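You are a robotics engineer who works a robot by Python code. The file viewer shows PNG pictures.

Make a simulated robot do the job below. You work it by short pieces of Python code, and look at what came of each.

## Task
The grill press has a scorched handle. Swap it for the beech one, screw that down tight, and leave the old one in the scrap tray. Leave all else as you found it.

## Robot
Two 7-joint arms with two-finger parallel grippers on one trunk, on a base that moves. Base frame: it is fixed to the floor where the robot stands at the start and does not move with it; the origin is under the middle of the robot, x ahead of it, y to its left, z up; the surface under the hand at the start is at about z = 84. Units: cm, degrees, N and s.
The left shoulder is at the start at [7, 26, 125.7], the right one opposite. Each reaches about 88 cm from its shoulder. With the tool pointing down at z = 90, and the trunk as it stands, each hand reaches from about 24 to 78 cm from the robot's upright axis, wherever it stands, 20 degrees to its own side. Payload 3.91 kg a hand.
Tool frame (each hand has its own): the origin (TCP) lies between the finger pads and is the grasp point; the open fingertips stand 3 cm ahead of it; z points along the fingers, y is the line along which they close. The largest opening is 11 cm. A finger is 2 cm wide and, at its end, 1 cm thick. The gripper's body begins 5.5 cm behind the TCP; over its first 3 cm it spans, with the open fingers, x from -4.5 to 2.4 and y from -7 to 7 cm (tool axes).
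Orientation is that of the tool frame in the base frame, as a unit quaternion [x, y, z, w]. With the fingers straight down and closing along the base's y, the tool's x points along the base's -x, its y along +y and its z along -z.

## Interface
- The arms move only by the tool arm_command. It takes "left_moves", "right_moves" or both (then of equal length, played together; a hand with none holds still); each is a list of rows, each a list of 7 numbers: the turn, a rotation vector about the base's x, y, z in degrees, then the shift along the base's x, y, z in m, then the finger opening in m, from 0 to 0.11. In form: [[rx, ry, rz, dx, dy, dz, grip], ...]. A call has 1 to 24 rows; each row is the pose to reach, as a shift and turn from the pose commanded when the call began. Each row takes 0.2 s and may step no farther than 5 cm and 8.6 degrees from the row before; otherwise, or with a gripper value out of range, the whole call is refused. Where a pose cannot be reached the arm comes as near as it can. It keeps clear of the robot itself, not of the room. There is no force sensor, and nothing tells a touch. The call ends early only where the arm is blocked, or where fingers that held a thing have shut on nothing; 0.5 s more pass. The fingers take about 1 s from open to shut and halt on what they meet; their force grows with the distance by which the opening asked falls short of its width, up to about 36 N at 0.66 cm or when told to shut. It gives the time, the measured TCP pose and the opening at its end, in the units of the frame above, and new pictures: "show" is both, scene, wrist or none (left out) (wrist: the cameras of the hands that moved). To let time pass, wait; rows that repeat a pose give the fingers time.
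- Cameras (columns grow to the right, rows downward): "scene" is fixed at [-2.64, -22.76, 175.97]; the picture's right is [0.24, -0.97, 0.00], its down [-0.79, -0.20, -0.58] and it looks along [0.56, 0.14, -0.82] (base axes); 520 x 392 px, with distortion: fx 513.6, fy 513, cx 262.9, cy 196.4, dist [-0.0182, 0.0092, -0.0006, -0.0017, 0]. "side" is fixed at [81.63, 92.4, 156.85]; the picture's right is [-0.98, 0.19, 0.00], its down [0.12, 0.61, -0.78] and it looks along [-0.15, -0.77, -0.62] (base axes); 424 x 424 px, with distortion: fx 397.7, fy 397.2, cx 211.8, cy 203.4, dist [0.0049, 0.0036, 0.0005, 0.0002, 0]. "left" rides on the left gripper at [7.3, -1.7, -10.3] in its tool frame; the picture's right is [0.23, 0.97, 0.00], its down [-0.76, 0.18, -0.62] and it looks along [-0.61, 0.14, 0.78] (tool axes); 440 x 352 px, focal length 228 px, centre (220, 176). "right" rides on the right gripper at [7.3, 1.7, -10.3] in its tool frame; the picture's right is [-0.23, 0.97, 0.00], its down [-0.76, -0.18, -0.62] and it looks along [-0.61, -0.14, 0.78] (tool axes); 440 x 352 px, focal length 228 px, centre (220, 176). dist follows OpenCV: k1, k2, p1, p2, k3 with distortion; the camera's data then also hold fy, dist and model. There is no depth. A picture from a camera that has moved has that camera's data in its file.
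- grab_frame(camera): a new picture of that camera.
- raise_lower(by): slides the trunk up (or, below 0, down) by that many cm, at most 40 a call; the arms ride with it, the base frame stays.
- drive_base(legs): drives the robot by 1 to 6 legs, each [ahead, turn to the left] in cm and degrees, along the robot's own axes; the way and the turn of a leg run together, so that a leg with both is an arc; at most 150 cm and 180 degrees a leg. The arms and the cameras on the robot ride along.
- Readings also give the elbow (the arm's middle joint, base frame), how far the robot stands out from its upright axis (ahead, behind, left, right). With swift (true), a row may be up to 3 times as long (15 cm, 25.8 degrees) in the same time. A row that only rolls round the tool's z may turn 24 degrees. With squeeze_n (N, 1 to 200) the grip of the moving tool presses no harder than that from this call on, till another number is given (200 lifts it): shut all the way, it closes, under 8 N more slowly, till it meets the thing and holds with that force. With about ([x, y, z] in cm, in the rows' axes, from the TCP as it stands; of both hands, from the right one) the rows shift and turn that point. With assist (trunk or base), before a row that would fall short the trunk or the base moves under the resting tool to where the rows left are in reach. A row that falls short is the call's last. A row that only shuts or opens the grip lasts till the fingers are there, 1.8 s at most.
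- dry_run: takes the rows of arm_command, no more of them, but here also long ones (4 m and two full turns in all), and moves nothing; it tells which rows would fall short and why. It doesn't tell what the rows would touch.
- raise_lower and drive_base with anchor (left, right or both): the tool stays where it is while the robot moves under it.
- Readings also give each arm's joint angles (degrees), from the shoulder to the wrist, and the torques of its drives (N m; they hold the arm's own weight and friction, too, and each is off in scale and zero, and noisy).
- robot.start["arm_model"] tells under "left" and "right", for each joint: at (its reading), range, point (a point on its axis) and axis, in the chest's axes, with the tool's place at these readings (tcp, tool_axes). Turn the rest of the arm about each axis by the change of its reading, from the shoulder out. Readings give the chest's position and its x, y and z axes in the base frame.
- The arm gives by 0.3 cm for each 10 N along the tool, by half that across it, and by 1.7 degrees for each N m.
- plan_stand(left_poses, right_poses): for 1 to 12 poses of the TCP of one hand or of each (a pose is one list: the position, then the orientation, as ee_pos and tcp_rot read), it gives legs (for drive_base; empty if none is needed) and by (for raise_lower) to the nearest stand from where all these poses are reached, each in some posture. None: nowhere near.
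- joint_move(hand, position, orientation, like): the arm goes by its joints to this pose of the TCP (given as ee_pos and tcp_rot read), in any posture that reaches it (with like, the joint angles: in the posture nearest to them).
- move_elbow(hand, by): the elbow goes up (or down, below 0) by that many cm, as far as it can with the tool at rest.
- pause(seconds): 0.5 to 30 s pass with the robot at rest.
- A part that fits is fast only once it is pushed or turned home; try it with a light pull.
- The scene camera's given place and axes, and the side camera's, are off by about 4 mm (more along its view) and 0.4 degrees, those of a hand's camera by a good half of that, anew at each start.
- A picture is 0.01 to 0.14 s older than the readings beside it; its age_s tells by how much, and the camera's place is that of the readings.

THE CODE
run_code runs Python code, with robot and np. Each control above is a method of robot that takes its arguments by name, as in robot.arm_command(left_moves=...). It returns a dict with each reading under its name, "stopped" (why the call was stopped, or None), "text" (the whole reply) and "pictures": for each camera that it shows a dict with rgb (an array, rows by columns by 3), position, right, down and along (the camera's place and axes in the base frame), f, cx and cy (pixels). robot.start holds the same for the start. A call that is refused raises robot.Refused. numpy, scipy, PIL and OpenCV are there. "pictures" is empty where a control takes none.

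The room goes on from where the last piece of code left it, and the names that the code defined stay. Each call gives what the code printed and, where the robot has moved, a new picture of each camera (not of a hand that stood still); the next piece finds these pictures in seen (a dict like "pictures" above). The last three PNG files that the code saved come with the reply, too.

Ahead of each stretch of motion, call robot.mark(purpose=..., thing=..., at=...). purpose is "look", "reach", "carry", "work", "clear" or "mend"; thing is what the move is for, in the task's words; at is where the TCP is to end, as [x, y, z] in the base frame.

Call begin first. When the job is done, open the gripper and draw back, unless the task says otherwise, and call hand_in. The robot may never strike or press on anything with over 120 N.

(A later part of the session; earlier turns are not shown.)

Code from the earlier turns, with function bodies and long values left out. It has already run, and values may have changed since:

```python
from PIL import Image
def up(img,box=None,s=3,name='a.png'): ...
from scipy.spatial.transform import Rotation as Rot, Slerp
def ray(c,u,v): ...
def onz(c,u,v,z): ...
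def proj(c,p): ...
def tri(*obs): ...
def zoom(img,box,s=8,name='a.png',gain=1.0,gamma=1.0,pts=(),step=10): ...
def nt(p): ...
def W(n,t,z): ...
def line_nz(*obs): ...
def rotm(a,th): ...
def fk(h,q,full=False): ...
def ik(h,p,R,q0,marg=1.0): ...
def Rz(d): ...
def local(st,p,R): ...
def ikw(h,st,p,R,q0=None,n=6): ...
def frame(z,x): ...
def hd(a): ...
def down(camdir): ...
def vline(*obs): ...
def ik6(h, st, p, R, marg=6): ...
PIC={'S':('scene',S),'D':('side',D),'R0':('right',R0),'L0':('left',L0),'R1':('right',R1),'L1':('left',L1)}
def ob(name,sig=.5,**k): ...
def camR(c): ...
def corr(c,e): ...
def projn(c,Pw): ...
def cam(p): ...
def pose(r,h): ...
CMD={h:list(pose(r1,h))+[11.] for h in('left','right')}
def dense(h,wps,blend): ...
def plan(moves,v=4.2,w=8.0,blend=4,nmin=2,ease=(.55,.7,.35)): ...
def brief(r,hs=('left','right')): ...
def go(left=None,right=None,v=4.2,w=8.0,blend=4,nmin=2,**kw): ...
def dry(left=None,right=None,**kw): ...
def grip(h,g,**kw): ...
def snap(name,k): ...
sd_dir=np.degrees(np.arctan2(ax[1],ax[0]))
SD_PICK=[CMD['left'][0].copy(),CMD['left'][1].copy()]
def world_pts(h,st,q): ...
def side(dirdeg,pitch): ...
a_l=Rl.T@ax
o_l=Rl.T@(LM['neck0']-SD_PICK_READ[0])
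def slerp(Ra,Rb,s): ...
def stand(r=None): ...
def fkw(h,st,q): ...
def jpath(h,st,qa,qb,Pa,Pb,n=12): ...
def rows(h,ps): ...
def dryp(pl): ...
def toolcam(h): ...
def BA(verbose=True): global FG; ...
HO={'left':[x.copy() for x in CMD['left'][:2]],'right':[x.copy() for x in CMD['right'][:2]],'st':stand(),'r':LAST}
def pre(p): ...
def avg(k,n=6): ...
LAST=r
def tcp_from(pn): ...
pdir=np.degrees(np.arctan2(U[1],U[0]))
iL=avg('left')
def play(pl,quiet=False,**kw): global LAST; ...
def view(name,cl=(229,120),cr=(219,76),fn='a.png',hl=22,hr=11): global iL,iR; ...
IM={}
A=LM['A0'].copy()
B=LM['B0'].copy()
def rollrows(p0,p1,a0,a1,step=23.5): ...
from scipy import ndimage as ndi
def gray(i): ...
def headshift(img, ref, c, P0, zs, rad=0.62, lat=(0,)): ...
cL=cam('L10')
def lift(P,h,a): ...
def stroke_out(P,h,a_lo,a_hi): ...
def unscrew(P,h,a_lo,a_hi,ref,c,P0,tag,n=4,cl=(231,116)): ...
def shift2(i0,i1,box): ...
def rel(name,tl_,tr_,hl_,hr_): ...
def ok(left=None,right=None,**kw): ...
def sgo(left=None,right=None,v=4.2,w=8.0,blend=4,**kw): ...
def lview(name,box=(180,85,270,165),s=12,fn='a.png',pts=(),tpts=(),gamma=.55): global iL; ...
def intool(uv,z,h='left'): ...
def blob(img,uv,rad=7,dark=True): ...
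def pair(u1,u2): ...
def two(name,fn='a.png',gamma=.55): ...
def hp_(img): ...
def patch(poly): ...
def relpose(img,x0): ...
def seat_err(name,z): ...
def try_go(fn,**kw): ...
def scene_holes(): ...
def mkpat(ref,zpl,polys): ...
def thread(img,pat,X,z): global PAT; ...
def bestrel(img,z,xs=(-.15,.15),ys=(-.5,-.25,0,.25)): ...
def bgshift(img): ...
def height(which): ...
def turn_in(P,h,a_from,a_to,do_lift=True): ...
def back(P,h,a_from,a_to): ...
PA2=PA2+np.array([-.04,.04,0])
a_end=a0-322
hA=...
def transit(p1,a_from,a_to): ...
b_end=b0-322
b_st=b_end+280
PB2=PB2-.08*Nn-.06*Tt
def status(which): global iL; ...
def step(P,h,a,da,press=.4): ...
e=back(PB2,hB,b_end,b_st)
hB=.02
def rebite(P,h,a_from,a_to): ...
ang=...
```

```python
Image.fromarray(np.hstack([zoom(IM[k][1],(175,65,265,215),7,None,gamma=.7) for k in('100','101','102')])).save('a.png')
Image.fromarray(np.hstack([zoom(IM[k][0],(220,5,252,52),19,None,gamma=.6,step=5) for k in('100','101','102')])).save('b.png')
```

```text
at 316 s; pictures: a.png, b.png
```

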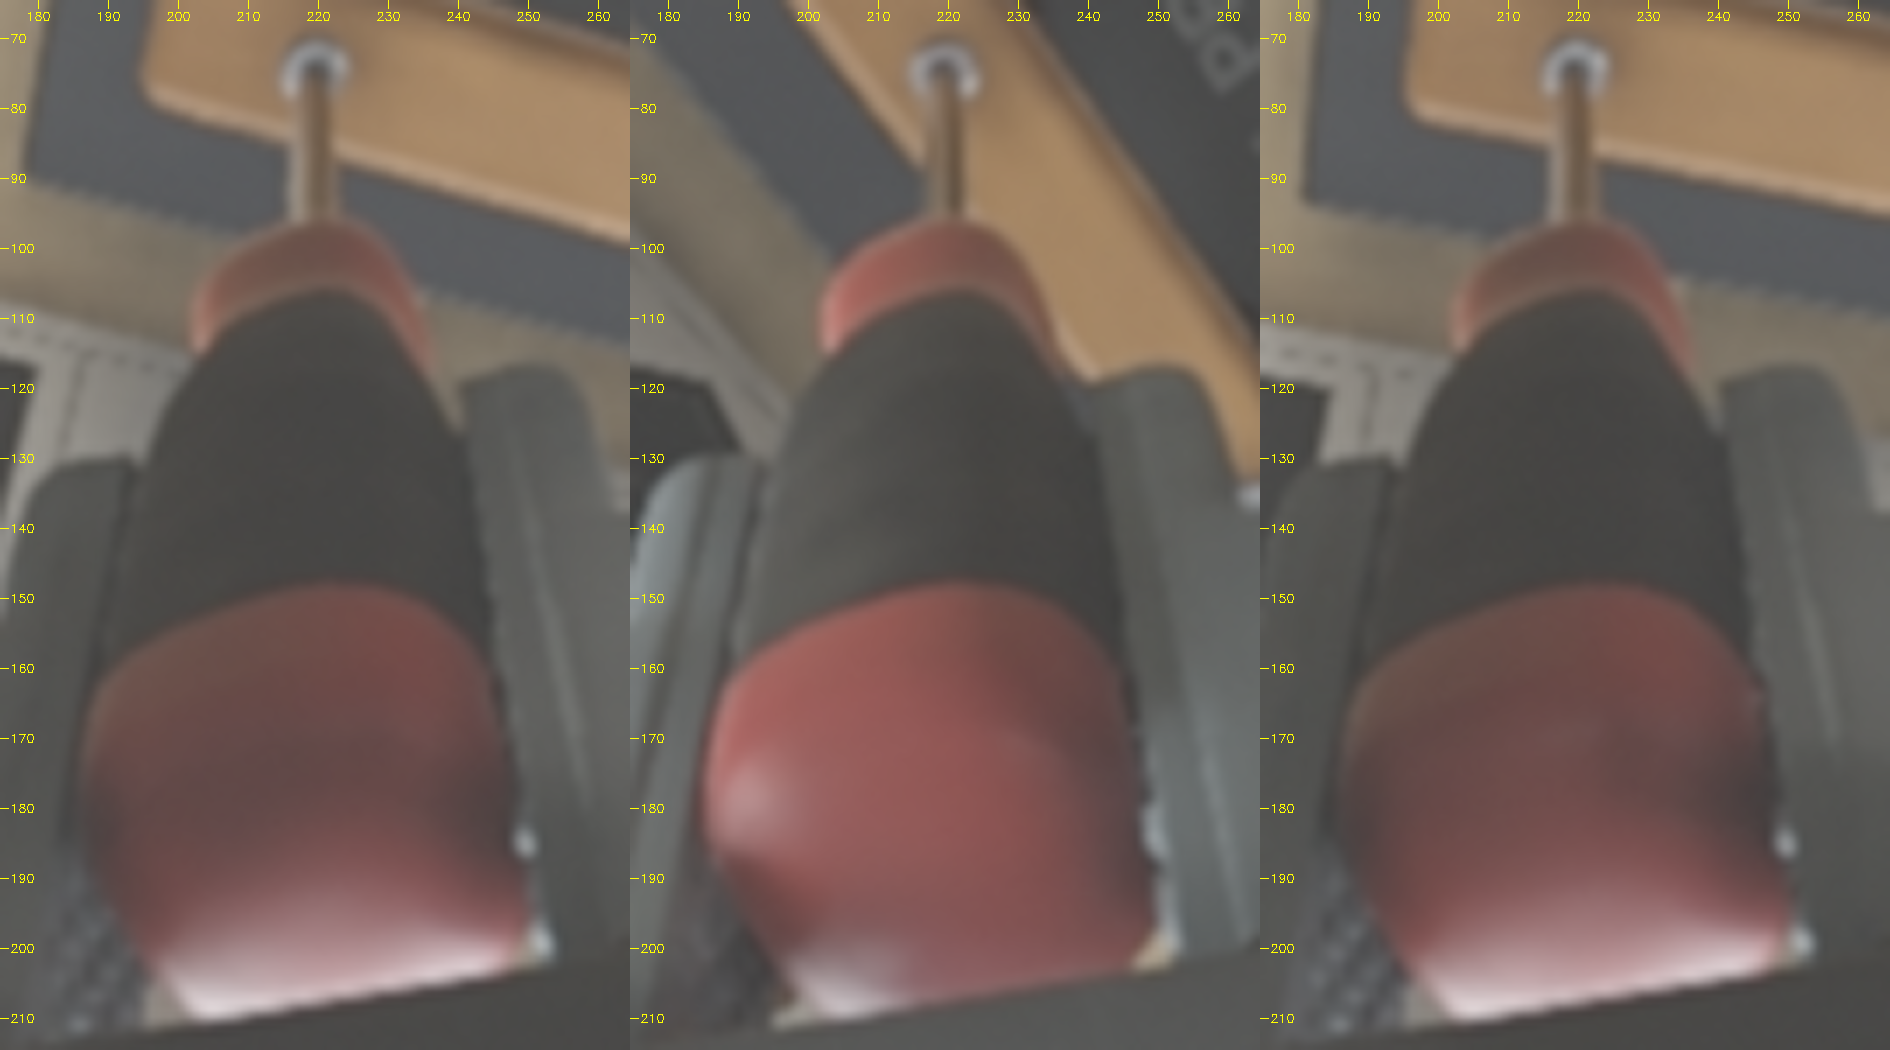

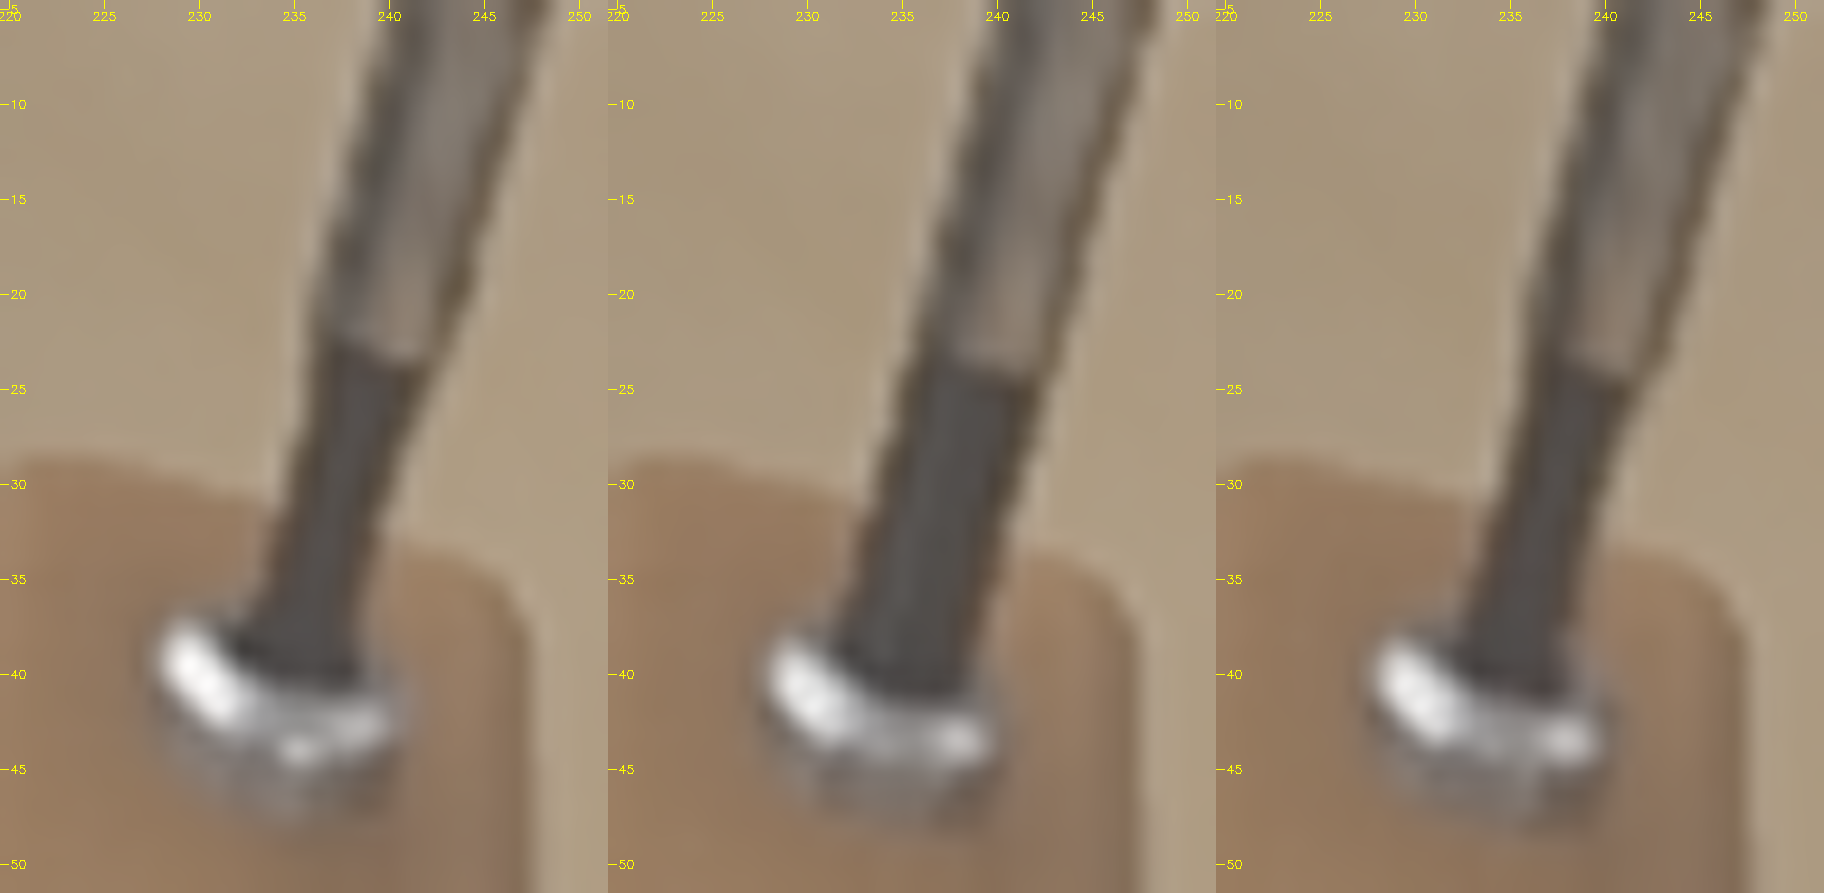

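```python
ang=step(PB2,-.04,ang,6.5,.55);status('B')
play({'right':[(PB2+[0,0,-.3],down(ang+3),0),(PB2+[0,0,.2],down(ang+4),0),(PB2+[0,0,.6],down(ang+4),0)]},quiet=True);ang+=4
view('103',cl=(236,30),fn='b.png')
robot.mark(purpose='reach',thing='screw',at=list(map(float,PA2+[0,0,.8])))
a_st=a_end+280
transit(PA2+[0,0,hA+.7],ang,a_st)
view('104',cl=(231,120));print(height('A'))
```

```text
tau7 0.76 rollerr [-0.1 -0.2  1.8] zerr 0.61 grip 2.88 h -0.05 abs -0.035 bg [-0.73  2.94]
t 320.8 stopped: None chest z 125.86
  right [ 42.96  -1.2  109.74] err [-0.022  0.306  0.028] [-0.1   0.06 -0.17] grip 2.87 
    q [126.4, -1.9, -106.6, 124.4, -54.9, 20.5, -120.0] tau [16.54, 3.15, 6.34, -1.65, -0.01, 0.0, -0.01]
(np.float64(0.11), np.float64(0.02), 0.972)
at 321 s; pictures: scene, right, side, b.png, a.png
```

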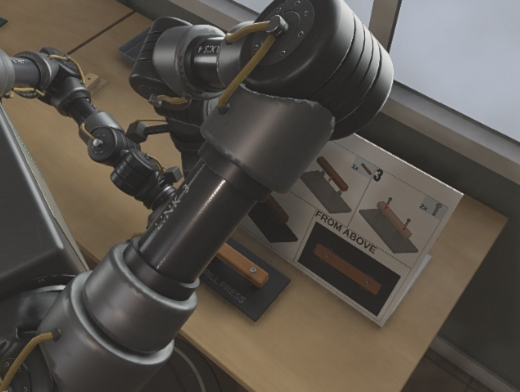

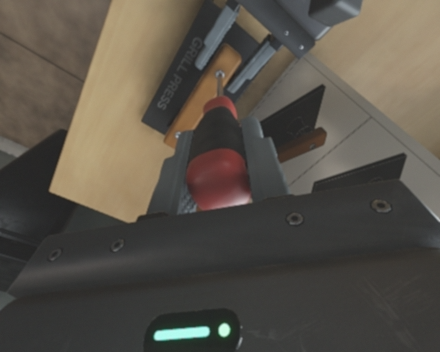

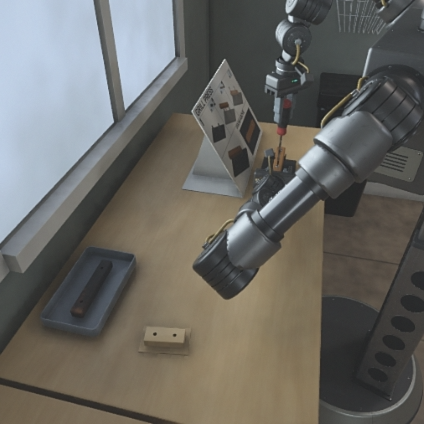

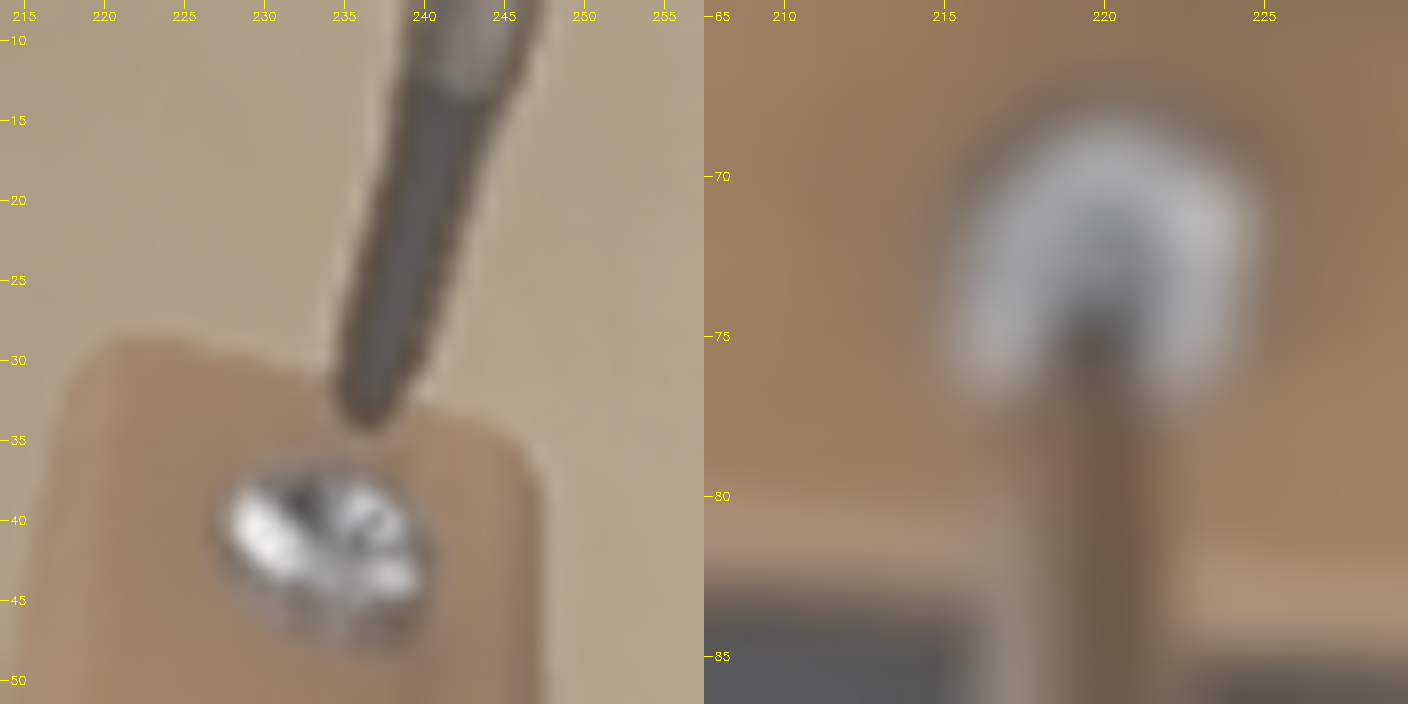

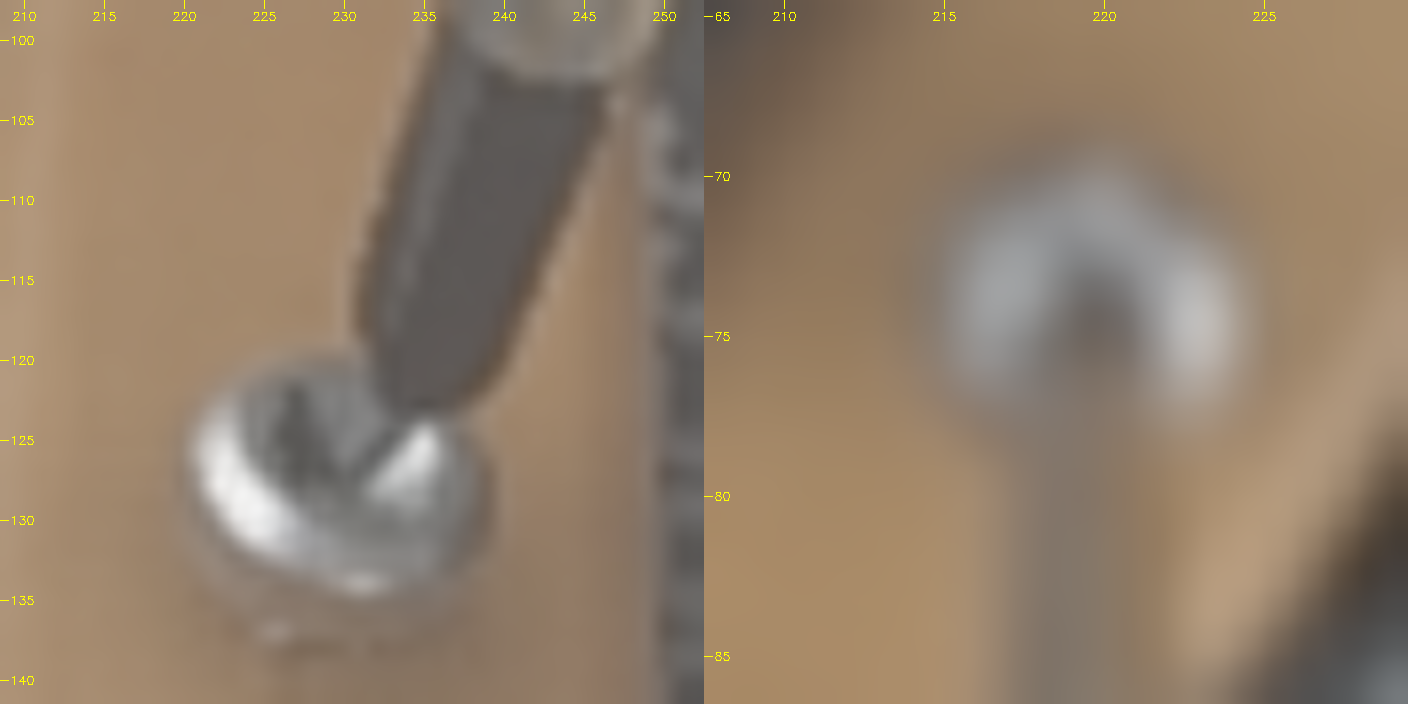

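```python
d=rel('104',(234.8,121),(219.6,75),(229.6,126.8),(219.8,73.8))
PA2=PA2-np.r_[d[:2]*.45,0];hA=.12
robot.mark(purpose='work',thing='screw',at=list(map(float,PA2-[0,0,.4])))
play({'right':[(PA2+[0,0,hA+dz],down(a_st),0) for dz in(.4,0,-.35)]},quiet=True);status('A')
turn_in(PA2,hA,a_st,a_end);status('A');hA=.04
e=back(PA2,hA,a_end,a_st);print(e);ang=a_st
for da in(200,40,40):
    hA-=da/3600;ang=step(PA2,hA,ang,da,.38);print(ang,end=' ')
    if status('A')>.15: break
view('105',cl=(231,122));
```

```text
tip-head (n,t,z) [-0.087  0.023  0.529] [0.02, 0.02] [0.05, 0.05]
tau7 -0.04 rollerr [-0.4  0.1  0.1] zerr 0.54 grip 2.87 h 0.125 abs None bg [-0.74  2.75]
tau7 -0.03 rollerr [-0.1 -0.   0.1] zerr 0.3 grip 2.87 h 0.03 abs None bg [-0.81  2.76]
[-0.2   0.26  0.49]
-86.0 tau7 -0.01 rollerr [-0.1  0.1  0.1] zerr 0.55 grip 2.87 h -0.01 abs None bg [-0.72  2.79]
-126.0 tau7 0.03 rollerr [ 0.2 -0.1  0.5] zerr 0.5 grip 2.87 h -0.02 abs None bg [-0.72  2.81]
-166.0 tau7 0.01 rollerr [-0.   0.1  0.1] zerr 0.49 grip 2.87 h -0.035 abs None bg [-0.7   2.87]
at 333 s; pictures: scene, right, side, a.png
```

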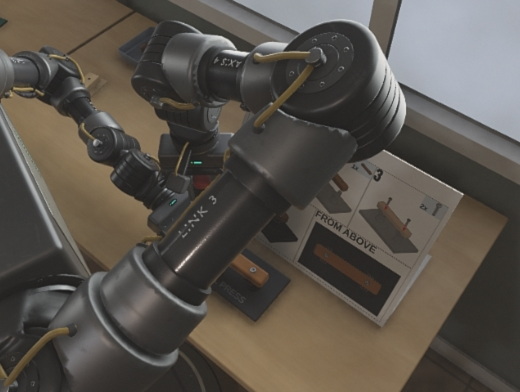

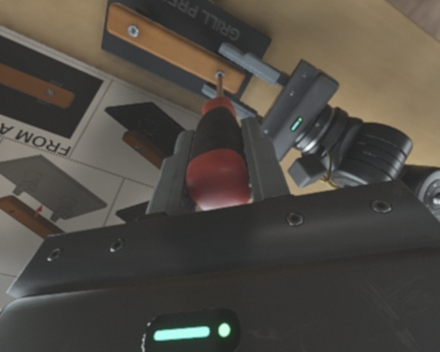

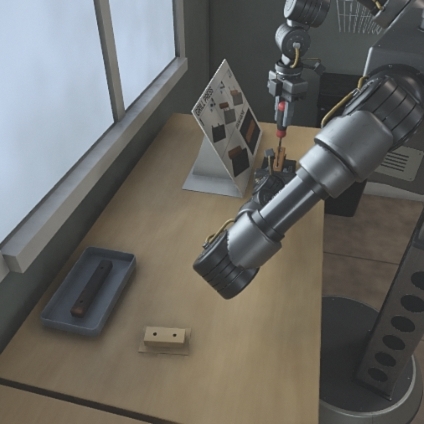

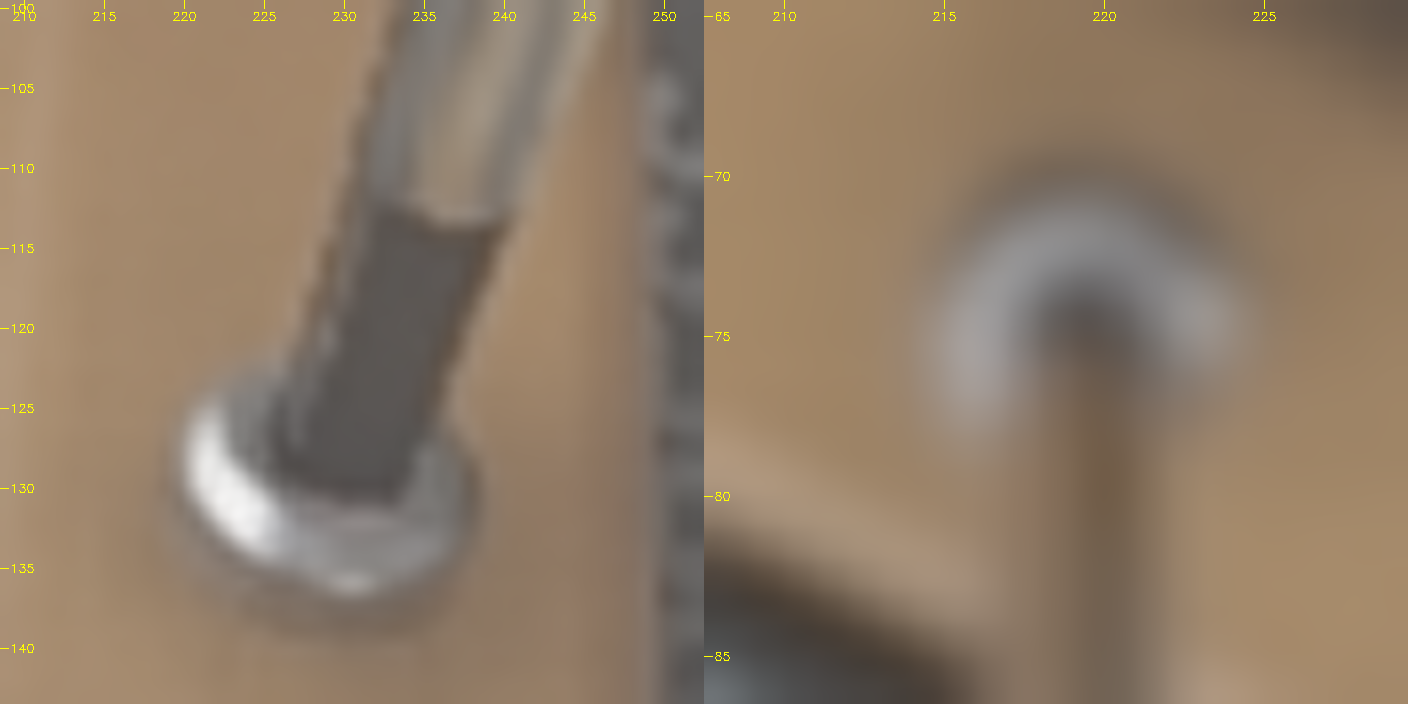

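```python
ang=rebite(PA2,0,ang,ang+278);status('A')
da=52
for i in range(12):
    if ang-da<-176: da=ang+176
    if da<2: break
    ang=step(PA2,-.02,ang,da,.5);print(round(ang),end=' ');tq=status('A')
    if tq>.72: break
    da=35 if tq<.1 else float(np.clip((.78-tq)/.0115,5,28))
view('106',cl=(231,122));brief(LAST)
```

```text
tau7 0.02 rollerr [-0.5 -0.1  0. ] zerr 0.44 grip 2.87 h -0.03 abs None bg [-0.76  2.76]
60 tau7 0.04 rollerr [-0.1  0.5  0.3] zerr 0.48 grip 2.87 h -0.04 abs None bg [-0.74  2.83]
25 tau7 0.04 rollerr [0.2 0.5 0.3] zerr 0.47 grip 2.87 h -0.055 abs None bg [-0.71  2.79]
-10 tau7 0.02 rollerr [0.3 0.4 0.1] zerr 0.66 grip 2.87 h -0.065 abs None bg [-0.7  2.8]
-45 tau7 0.16 rollerr [0.  0.1 0.6] zerr 0.58 grip 2.87 h -0.07 abs None bg [-0.7   2.83]
-73 tau7 0.48 rollerr [0.  0.3 1.1] zerr 0.43 grip 2.87 h -0.07 abs None bg [-0.7   2.85]
-99 tau7 0.82 rollerr [-0.2  0.   1.5] zerr 0.43 grip 2.88 h -0.075 abs None bg [-0.67  2.86]
t 342.9 stopped: None chest z 125.88
  left [43.7   0.4  90.45] err [0.019 0.039 0.08 ] [-0.43  0.08  0.08] grip 3.81 
    q [32.8, 41.6, -87.3, 125.6, 2.7, -18.8, -143.4] tau [7.47, 3.5, 3.73, 8.13, 0.64, 2.41, 0.14]
  right [ 42.96  -1.27 108.8 ] err [-0.053  0.261  0.428] [-0.16  0.01  1.55] grip 2.88 
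    q [120.0, -1.1, -101.5, 124.3, -63.0, 18.1, 90.7] tau [12.81, 2.32, 3.57, -0.82, -0.37, -0.08, 0.82]
at 343 s; pictures: scene, right, side, a.png
```

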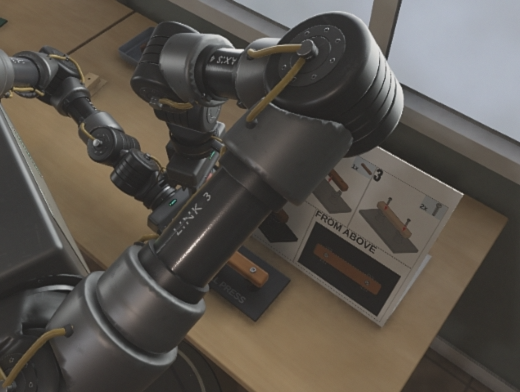

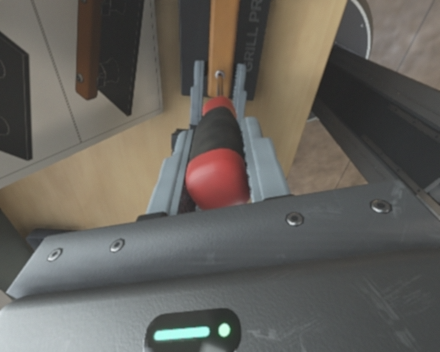

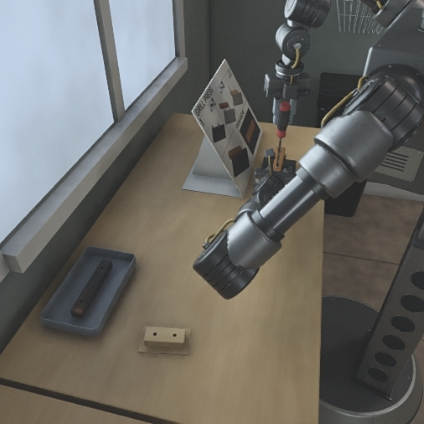

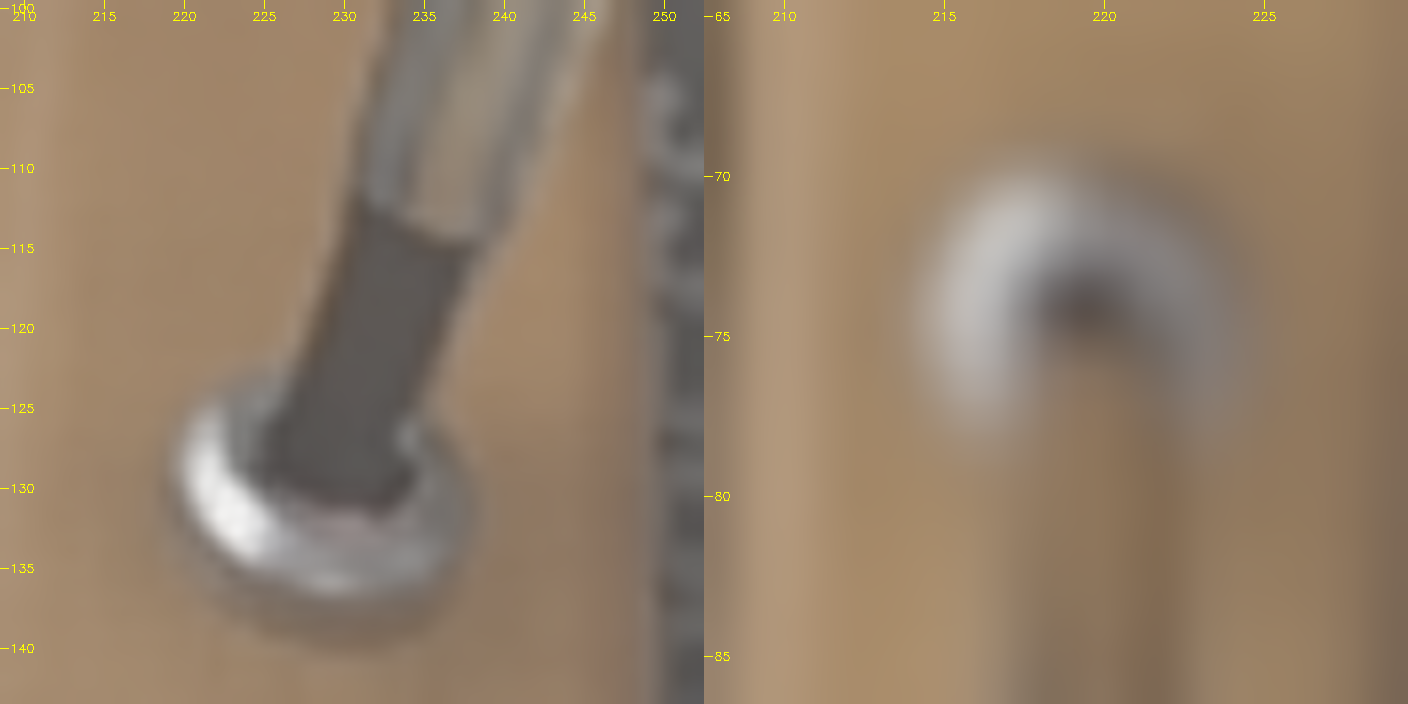

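```python
robot.mark(purpose='clear',thing='screw',at=list(map(float,PA2+[0,0,1.8])))
play({'right':[(PA2+[0,0,-.3],down(ang+3),0),(PA2+[0,0,.2],down(ang+4),0),(PA2+[0,0,1.0],down(ang+4),0)]},quiet=True);ang+=4
view('107',cl=(231,122),fn=None);zoom(iL,(170,15,290,205),6,'b.png',gamma=.6,gain=1.2)
axis=np.r_[A[:2],0]
pR=np.r_[PA2[:2],110.7];RR2=down(pdir-90)
RL2=side(pdir-180,3.3);pL=np.r_[A[:2]-[0,.03],104.9]-2.2*RL2[:,2]
lw=[(pL,RL2,5.5)];rw=[(pR,RR2)]
CMD['left'][2]=5.5
assert ok(left=lw,right=rw,v=2.5)
robot.mark(purpose='clear',thing='grill press',at=list(map(float,CMD['left'][0])))
grip('left',5.5,quiet=True)
robot.mark(purpose='reach',thing='screwdriver',at=list(map(float,pL)))
r=go(left=lw,right=rw,v=2.5)
snap('L110','left');snap('R110','right')
Image.fromarray(np.hstack([zoom(PIC[k][1]['rgb'],(160,0,320,225),4,None,gamma=.6,step=20) for k in('L5','L110')]+[zoom(PIC[k][1]['rgb'],(180,60,255,150),10,None,gamma=.8)[:,::2] for k in()])).save('a.png')
Image.fromarray(np.hstack([zoom(PIC[k][1]['rgb'],(140,55,280,175),6,None,gamma=.8) for k in('R6','R110')])).save('c.png')
pl_,Rl_=pose(r,'left');pr_,Rr_=pose(r,'right');print('neck in left now',Rl_.T@(pr_+Rr_@[.02,0,5.8]-pl_))
pl_,Rl_=pose(HO['r'],'left');pr_,Rr_=pose(HO['r'],'right');print('then',Rl_.T@(pr_+Rr_@[0,0,5.8]-pl_))
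```

```text
11 rows: every row is in reach
t 347.2 stopped: None chest z 125.88
  left [ 43.97   0.54 104.87] err [ 0.277  0.071 -0.157] [ 0.03 -0.05  0.33] grip 5.48 
    q [38.0, 44.4, -81.6, 140.8, 5.2, -21.2, -137.6] tau [8.14, 4.8, 5.3, 7.54, 2.14, 1.69, -0.18]
  right [ 42.93  -1.39 110.79] err [-0.083  0.141  0.09 ] [ 0.36  0.04 -0.07] grip 2.88 
    q [123.9, -0.2, -102.0, 124.1, -60.2, 21.4, 18.3] tau [15.95, 3.52, 6.43, -1.79, -0.11, 0.02, 0.04]
neck in left now [0.246 0.134 2.146]
then [ 0.036 -0.091  2.038]
at 347 s; pictures: scene, right, left, side, b.png, a.png, c.png
```

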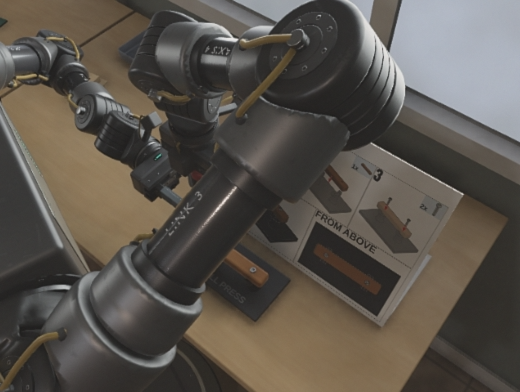

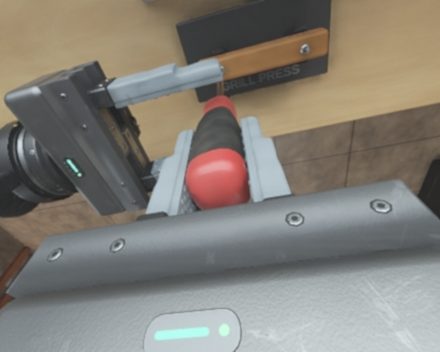

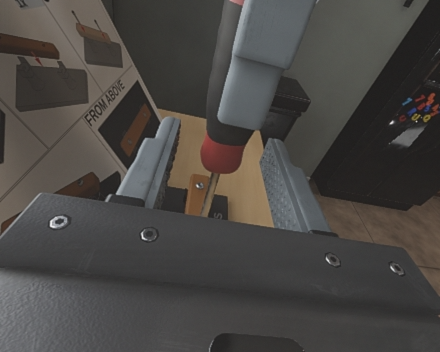

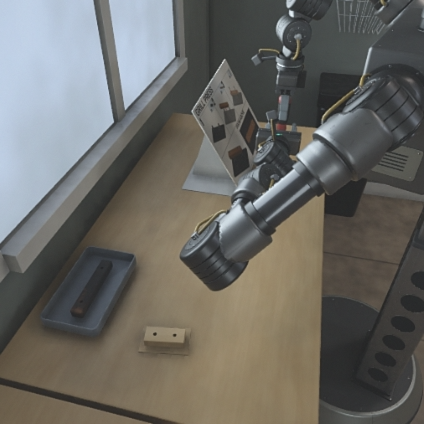

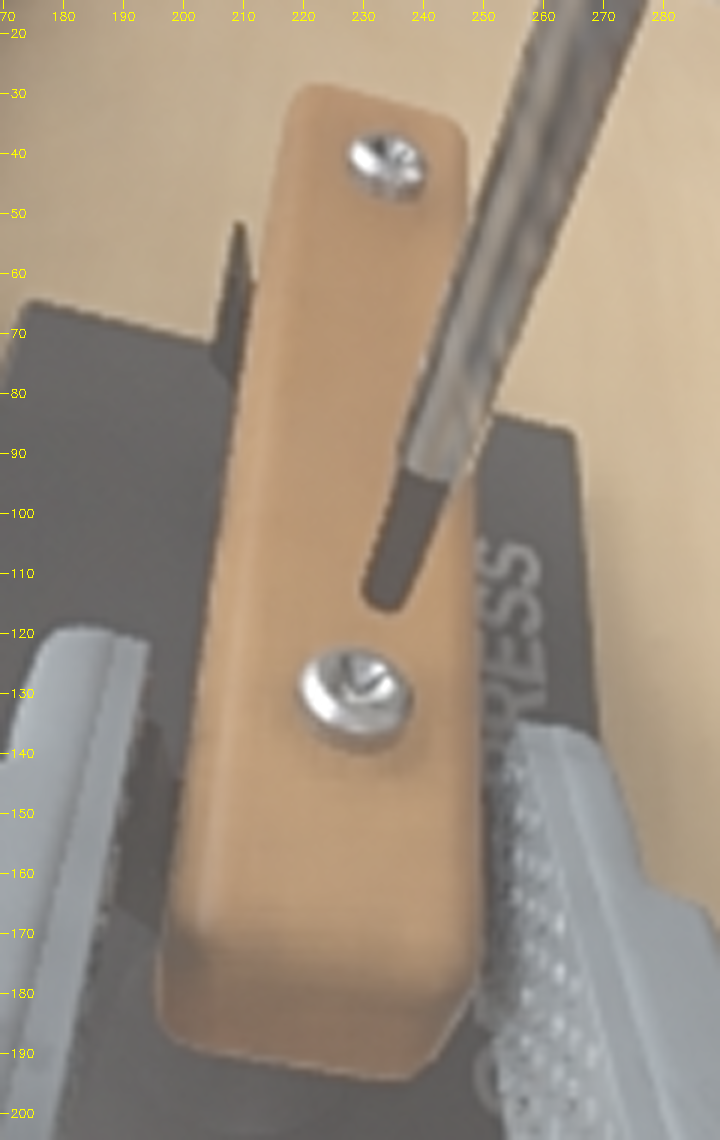

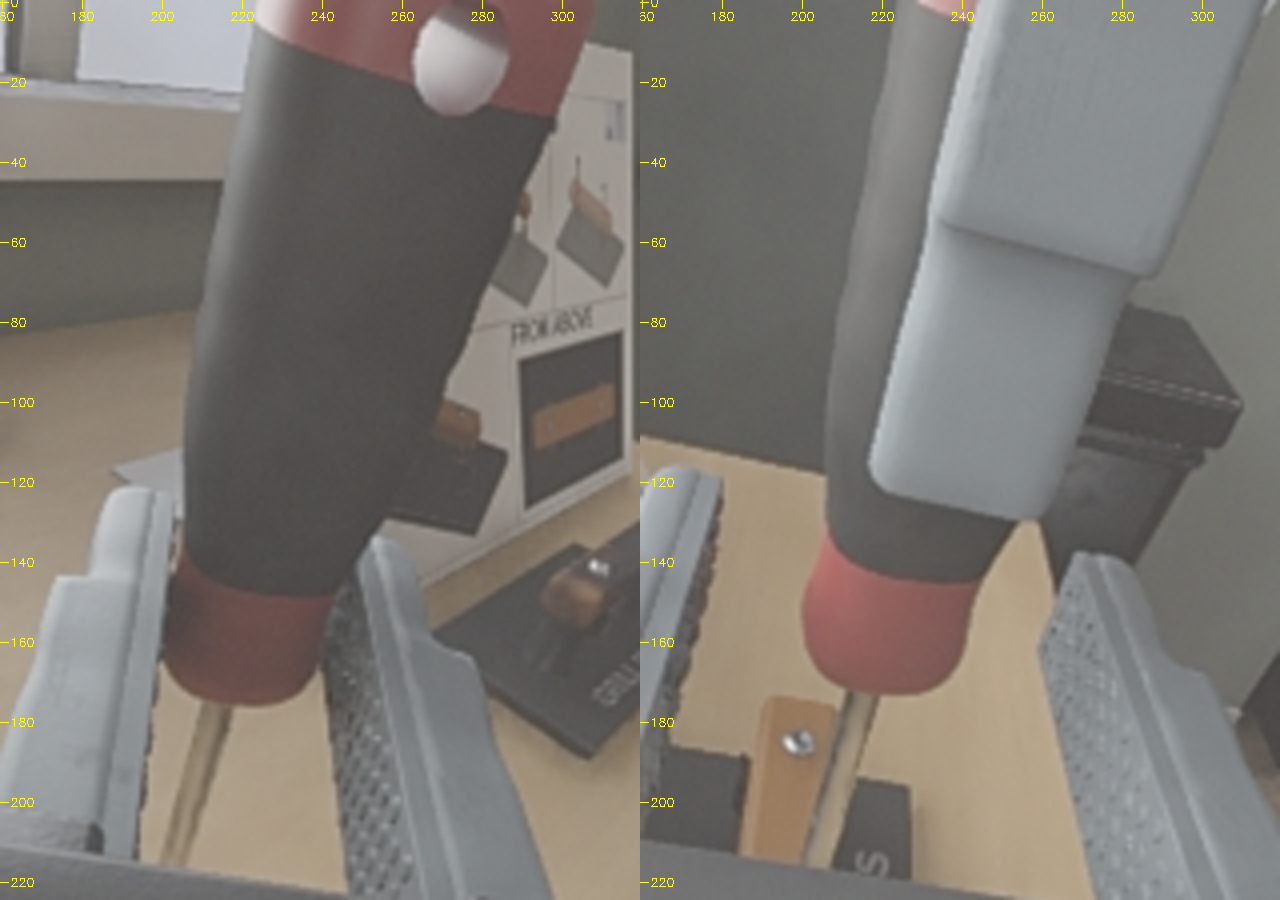

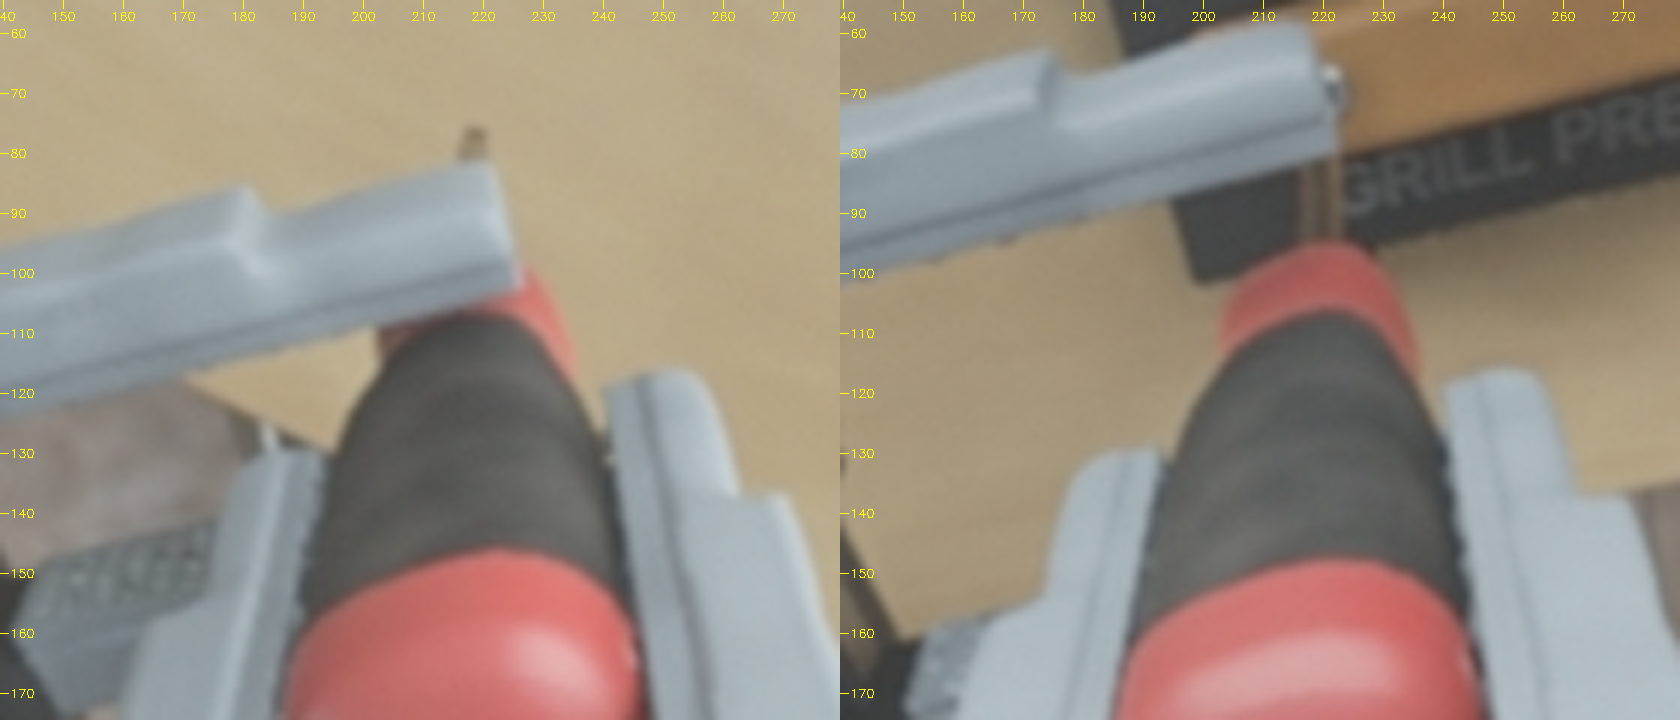

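```python
pL=CMD['left'][0]+RL2@[.1,0,.2]
play({'left':[(pL,RL2,4.2),(pL,RL2,0)]})
assert 2.4<LAST['left_grip_width']<3.0
robot.mark(purpose='clear',thing='screwdriver',at=list(map(float,W(37,-10,119))))
grip('right',6,quiet=True)
st=stand();q0=np.array(LAST['left_joint angles'])
PD=SD_PICK[0]+[0,.05,.13];P2=(PD+[-1,-1,8],down(sd_dir-8))
P1=(W(44,30,104),RL2)
q1,e1=ikw('left',st,*P1,q0=q0);q2,e2=ikw('left',st,*P2,q0=[95,80,-118,125,-70,-10,150]);print(q1,e1,q2,e2)
jp=jpath('left',st,q0,q2,(pL,RL2),P2);n=len(jp)
ctrl=np.array([pL,W(47,34,105),W(58,50,101),P2[0]])
def bez(s): return (1-s)**3*ctrl[0]+3*s*(1-s)**2*ctrl[1]+3*s*s*(1-s)*ctrl[2]+s**3*ctrl[3]
lw=[(bez((i+1)/n),R) for i,(p,R) in enumerate(jp)]+[(PD+[0,0,.9],down(sd_dir))]
pa=plan({'left':lw},w=8.4,blend=2)['left']
rw=[(CMD['right'][0]+[0,0,9],None,6.5),(W(38,-8,119.5),down(pdir-115),8)]
pb=plan({'right':rw},blend=1.5)['right'];print(len(pa),len(pb))
for p,R,g in pa[::3]: print(nt(p).round(0),nt(p+R@(o_l-10.2*a_l)).round(0),nt(p+R@(o_l+10.2*a_l)).round(0),nt(p+R@[8.5,-1.7,-11.5]).round(0))
k=6;pl={'left':[tuple(CMD['left'])]*k+pa};pl['right']=pb+[pb[-1]]*(len(pl['left'])-len(pb))
print([nt(x[0]).round(0) for x in pb]);dryp(pl)
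```

```text
t 348.0 stopped: None chest z 125.88
  left [ 43.71   0.38 105.14] err [0.104 0.097 0.025] [-0.1  -0.13  0.19] grip 2.61 
    q [37.9, 43.9, -81.4, 140.8, 5.4, -21.6, -137.9] tau [7.45, 2.78, 4.62, 8.21, 1.76, 1.84, -0.28]
[  36.475   67.044  -80.824  139.269    6.969    2.739 -133.739] 0.00047252296659817814 [ 102.292   82.335 -113.756  133.044  -80.394   -6.667  160.721] 0.00031606077883893834
38 10
[ 40.  19. 105.] [39. 18. 93.] [ 41.  17. 114.] [ 43.  30. 114.]
[ 42.  24. 105.] [37. 25. 94.] [ 46.  20. 112.] [ 49.  33. 114.]
[ 45.  29. 104.] [36. 30. 97.] [ 51.  24. 109.] [ 54.  37. 113.]
[ 47.  33. 104.] [ 36.  34. 100.] [ 55.  30. 105.] [ 57.  41. 110.]
[ 49.  37. 103.] [ 37.  36. 103.] [ 57.  36. 101.] [ 59.  47. 109.]
[ 51.  41. 102.] [ 40.  36. 104.] [58. 43. 98.] [ 59.  52. 107.]
[ 52.  45. 101.] [ 44.  37. 104.] [57. 50. 96.] [ 57.  58. 107.]
[ 53.  49. 100.] [ 49.  37. 103.] [55. 55. 95.] [ 54.  61. 107.]
[53. 52. 99.] [ 55.  40. 101.] [52. 60. 95.] [ 51.  64. 108.]
[53. 55. 98.] [59. 45. 98.] [49. 62. 95.] [ 47.  64. 108.]
[53. 58. 97.] [63. 51. 95.] [46. 63. 95.] [ 45.  63. 108.]
[52. 61. 96.] [64. 59. 93.] [43. 63. 94.] [ 43.  62. 107.]
[52. 64. 90.] [63. 65. 87.] [43. 62. 88.] [ 44.  61. 101.]
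[array([ 40.,  17., 113.]), array([ 40.,  17., 117.]), array([ 40.,  15., 120.]), array([ 39.,  11., 120.]), array([ 39.,   8., 120.]), array([ 39.,   4., 120.]), array([ 39.,  -0., 120.]), array([ 38.,  -4., 120.]), array([ 38.,  -7., 120.]), array([ 38.,  -8., 120.])]
44 rows: every row is in reach
at 349 s; pictures: scene, right, left, side
```

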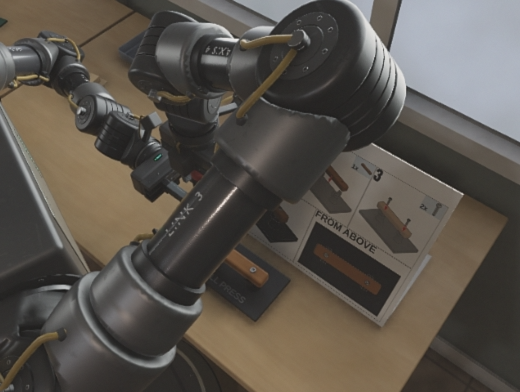

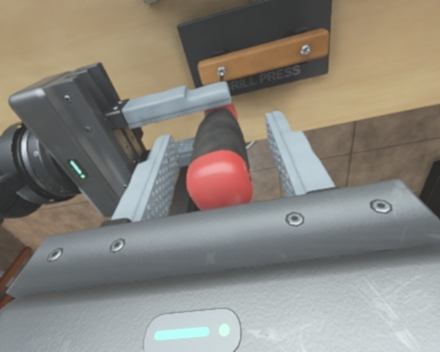

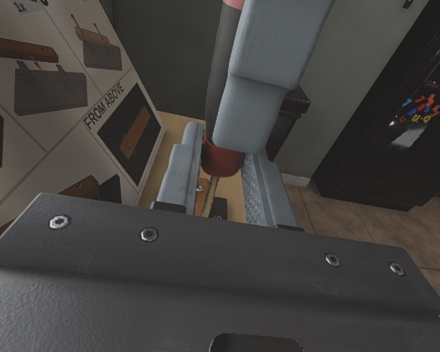

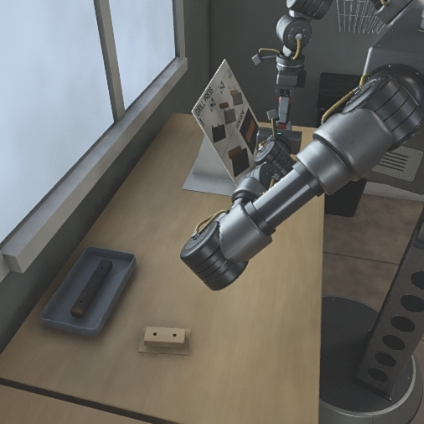

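```python
print({h:(np.round(CMD[h][0],2),CMD[h][2]) for h in CMD})
print({h:len(pl[h]) for h in pl})
for i in range(0,len(pl['left']),3):
    print(i,np.round(pl['left'][i][0],1),pl['left'][i][2],np.round(pl['right'][i][0],1),pl['right'][i][2])
print(np.round(pl['left'][-1][0],2),PD)
print(dryp(pl))
```

```text
{'left': (array([ 43.61,   0.28, 105.11]), 0), 'right': (array([ 43.01,  -1.53, 110.7 ]), 6)}
{'left': 44, 'right': 44}
0 [ 43.6   0.3 105.1] 0 [ 43.   -1.5 112.8] 6.117260280591195
3 [ 43.6   0.3 105.1] 0 [ 40.5  -6.1 119.7] 6.817162491913709
6 [ 44.4   0.9 105.1] 0.0 [ 35.  -16.2 119.6] 7.519838239291704
9 [ 48.7   4.4 104.9] 0.0 [ 31.2 -23.1 119.5] 8.0
12 [ 52.8   7.6 104.5] 0.0 [ 31.2 -23.1 119.5] 8.0
15 [ 56.6  10.7 103.9] 0.0 [ 31.2 -23.1 119.5] 8.0
18 [ 60.2  13.7 103.2] 0.0 [ 31.2 -23.1 119.5] 8.0
21 [ 63.3  16.6 102.4] 0.0 [ 31.2 -23.1 119.5] 8.0
24 [ 66.   19.5 101.4] 0.0 [ 31.2 -23.1 119.5] 8.0
27 [ 68.3  22.3 100.5] 0.0 [ 31.2 -23.1 119.5] 8.0
30 [70.1 25.2 99.4] 0.0 [ 31.2 -23.1 119.5] 8.0
33 [71.5 28.1 98.4] 0.0 [ 31.2 -23.1 119.5] 8.0
36 [72.4 31.1 97.2] 0.0 [ 31.2 -23.1 119.5] 8.0
39 [72.8 34.1 96. ] 0.0 [ 31.2 -23.1 119.5] 8.0
42 [73.7 36.5 89.8] 0.0 [ 31.2 -23.1 119.5] 8.0
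[73.9  36.68 88.33] [73.903 36.682 87.43 ]
44 rows: every row is in reach
None
at 349 s; pictures: scene, side
```

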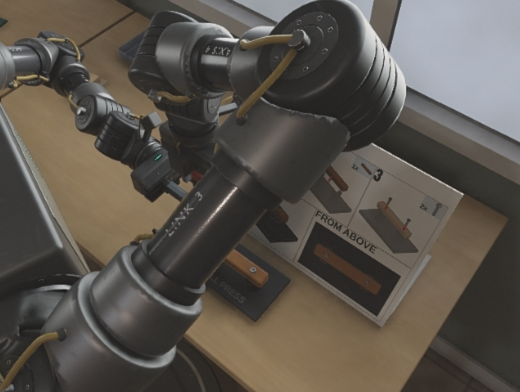

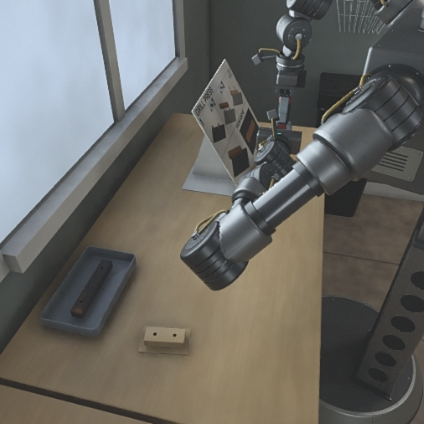

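```python
robot.mark(purpose='carry',thing='screwdriver',at=list(map(float,PD)))
r=play(pl)
print(r['text'])
```

```text
t 359.2 stopped: None chest z 125.83
  left [73.79 36.53 88.22] err [-0.113 -0.152 -0.11 ] [ 0.36  0.07 -0.26] grip 2.6 
    q [74.4, 81.7, -99.3, 124.1, -70.7, -15.5, 158.8] tau [6.03, 5.14, 6.35, 3.24, 0.31, 0.4, -0.24]
  right [ 31.35 -22.82 119.41] err [ 0.129  0.273 -0.09 ] [0.26 0.01 0.05] grip 8.1 
    q [138.9, 35.9, -115.0, 127.2, -70.6, 34.2, 5.3] tau [14.14, -5.32, 6.09, -2.9, -0.07, 0.03, 0.02]
time: 359.2
left_ee_pos: [73.79, 36.53, 88.22]
left_tcp_rot: [0.128, 0.992, 0.003, -0.001]
left_grip_width: 2.6
left_joint angles: [74.4, 81.7, -99.3, 124.1, -70.7, -15.5, 158.8]
left_joint torques: [6.03, 5.14, 6.35, 3.24, 0.31, 0.4, -0.24]
left_elbow: [72.35, 58.27, 123.16]
right_ee_pos: [31.35, -22.82, 119.41]
right_tcp_rot: [0.906, -0.423, -0.001, -0.002]
right_grip_width: 8.1
right_joint angles: [138.9, 35.9, -115.0, 127.2, -70.6, 34.2, 5.3]
right_joint torques: [14.14, -5.32, 6.09, -2.9, -0.07, 0.03, 0.02]
right_elbow: [7.66, -30.6, 149.24]
left joints allow a turn about the tool's z of: [330.0, -10.0]
right joints allow a turn about the tool's z of: [160.0, -170.0]
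trunk travel left (down, up): [-76.9, 17.1]
robot x, y, heading: [18.14, 22.91, -43.3]
stands out: [50.9, 28.4, 70.1, 53.5]
chest position: [18.23, 22.93, 125.83]
chest axes: [[0.7272, -0.6865, -0.0002], [0.6865, 0.7272, 0.0], [0.0002, -0.0001, 1.0]]
at 359 s; pictures: scene, right, left, side
```

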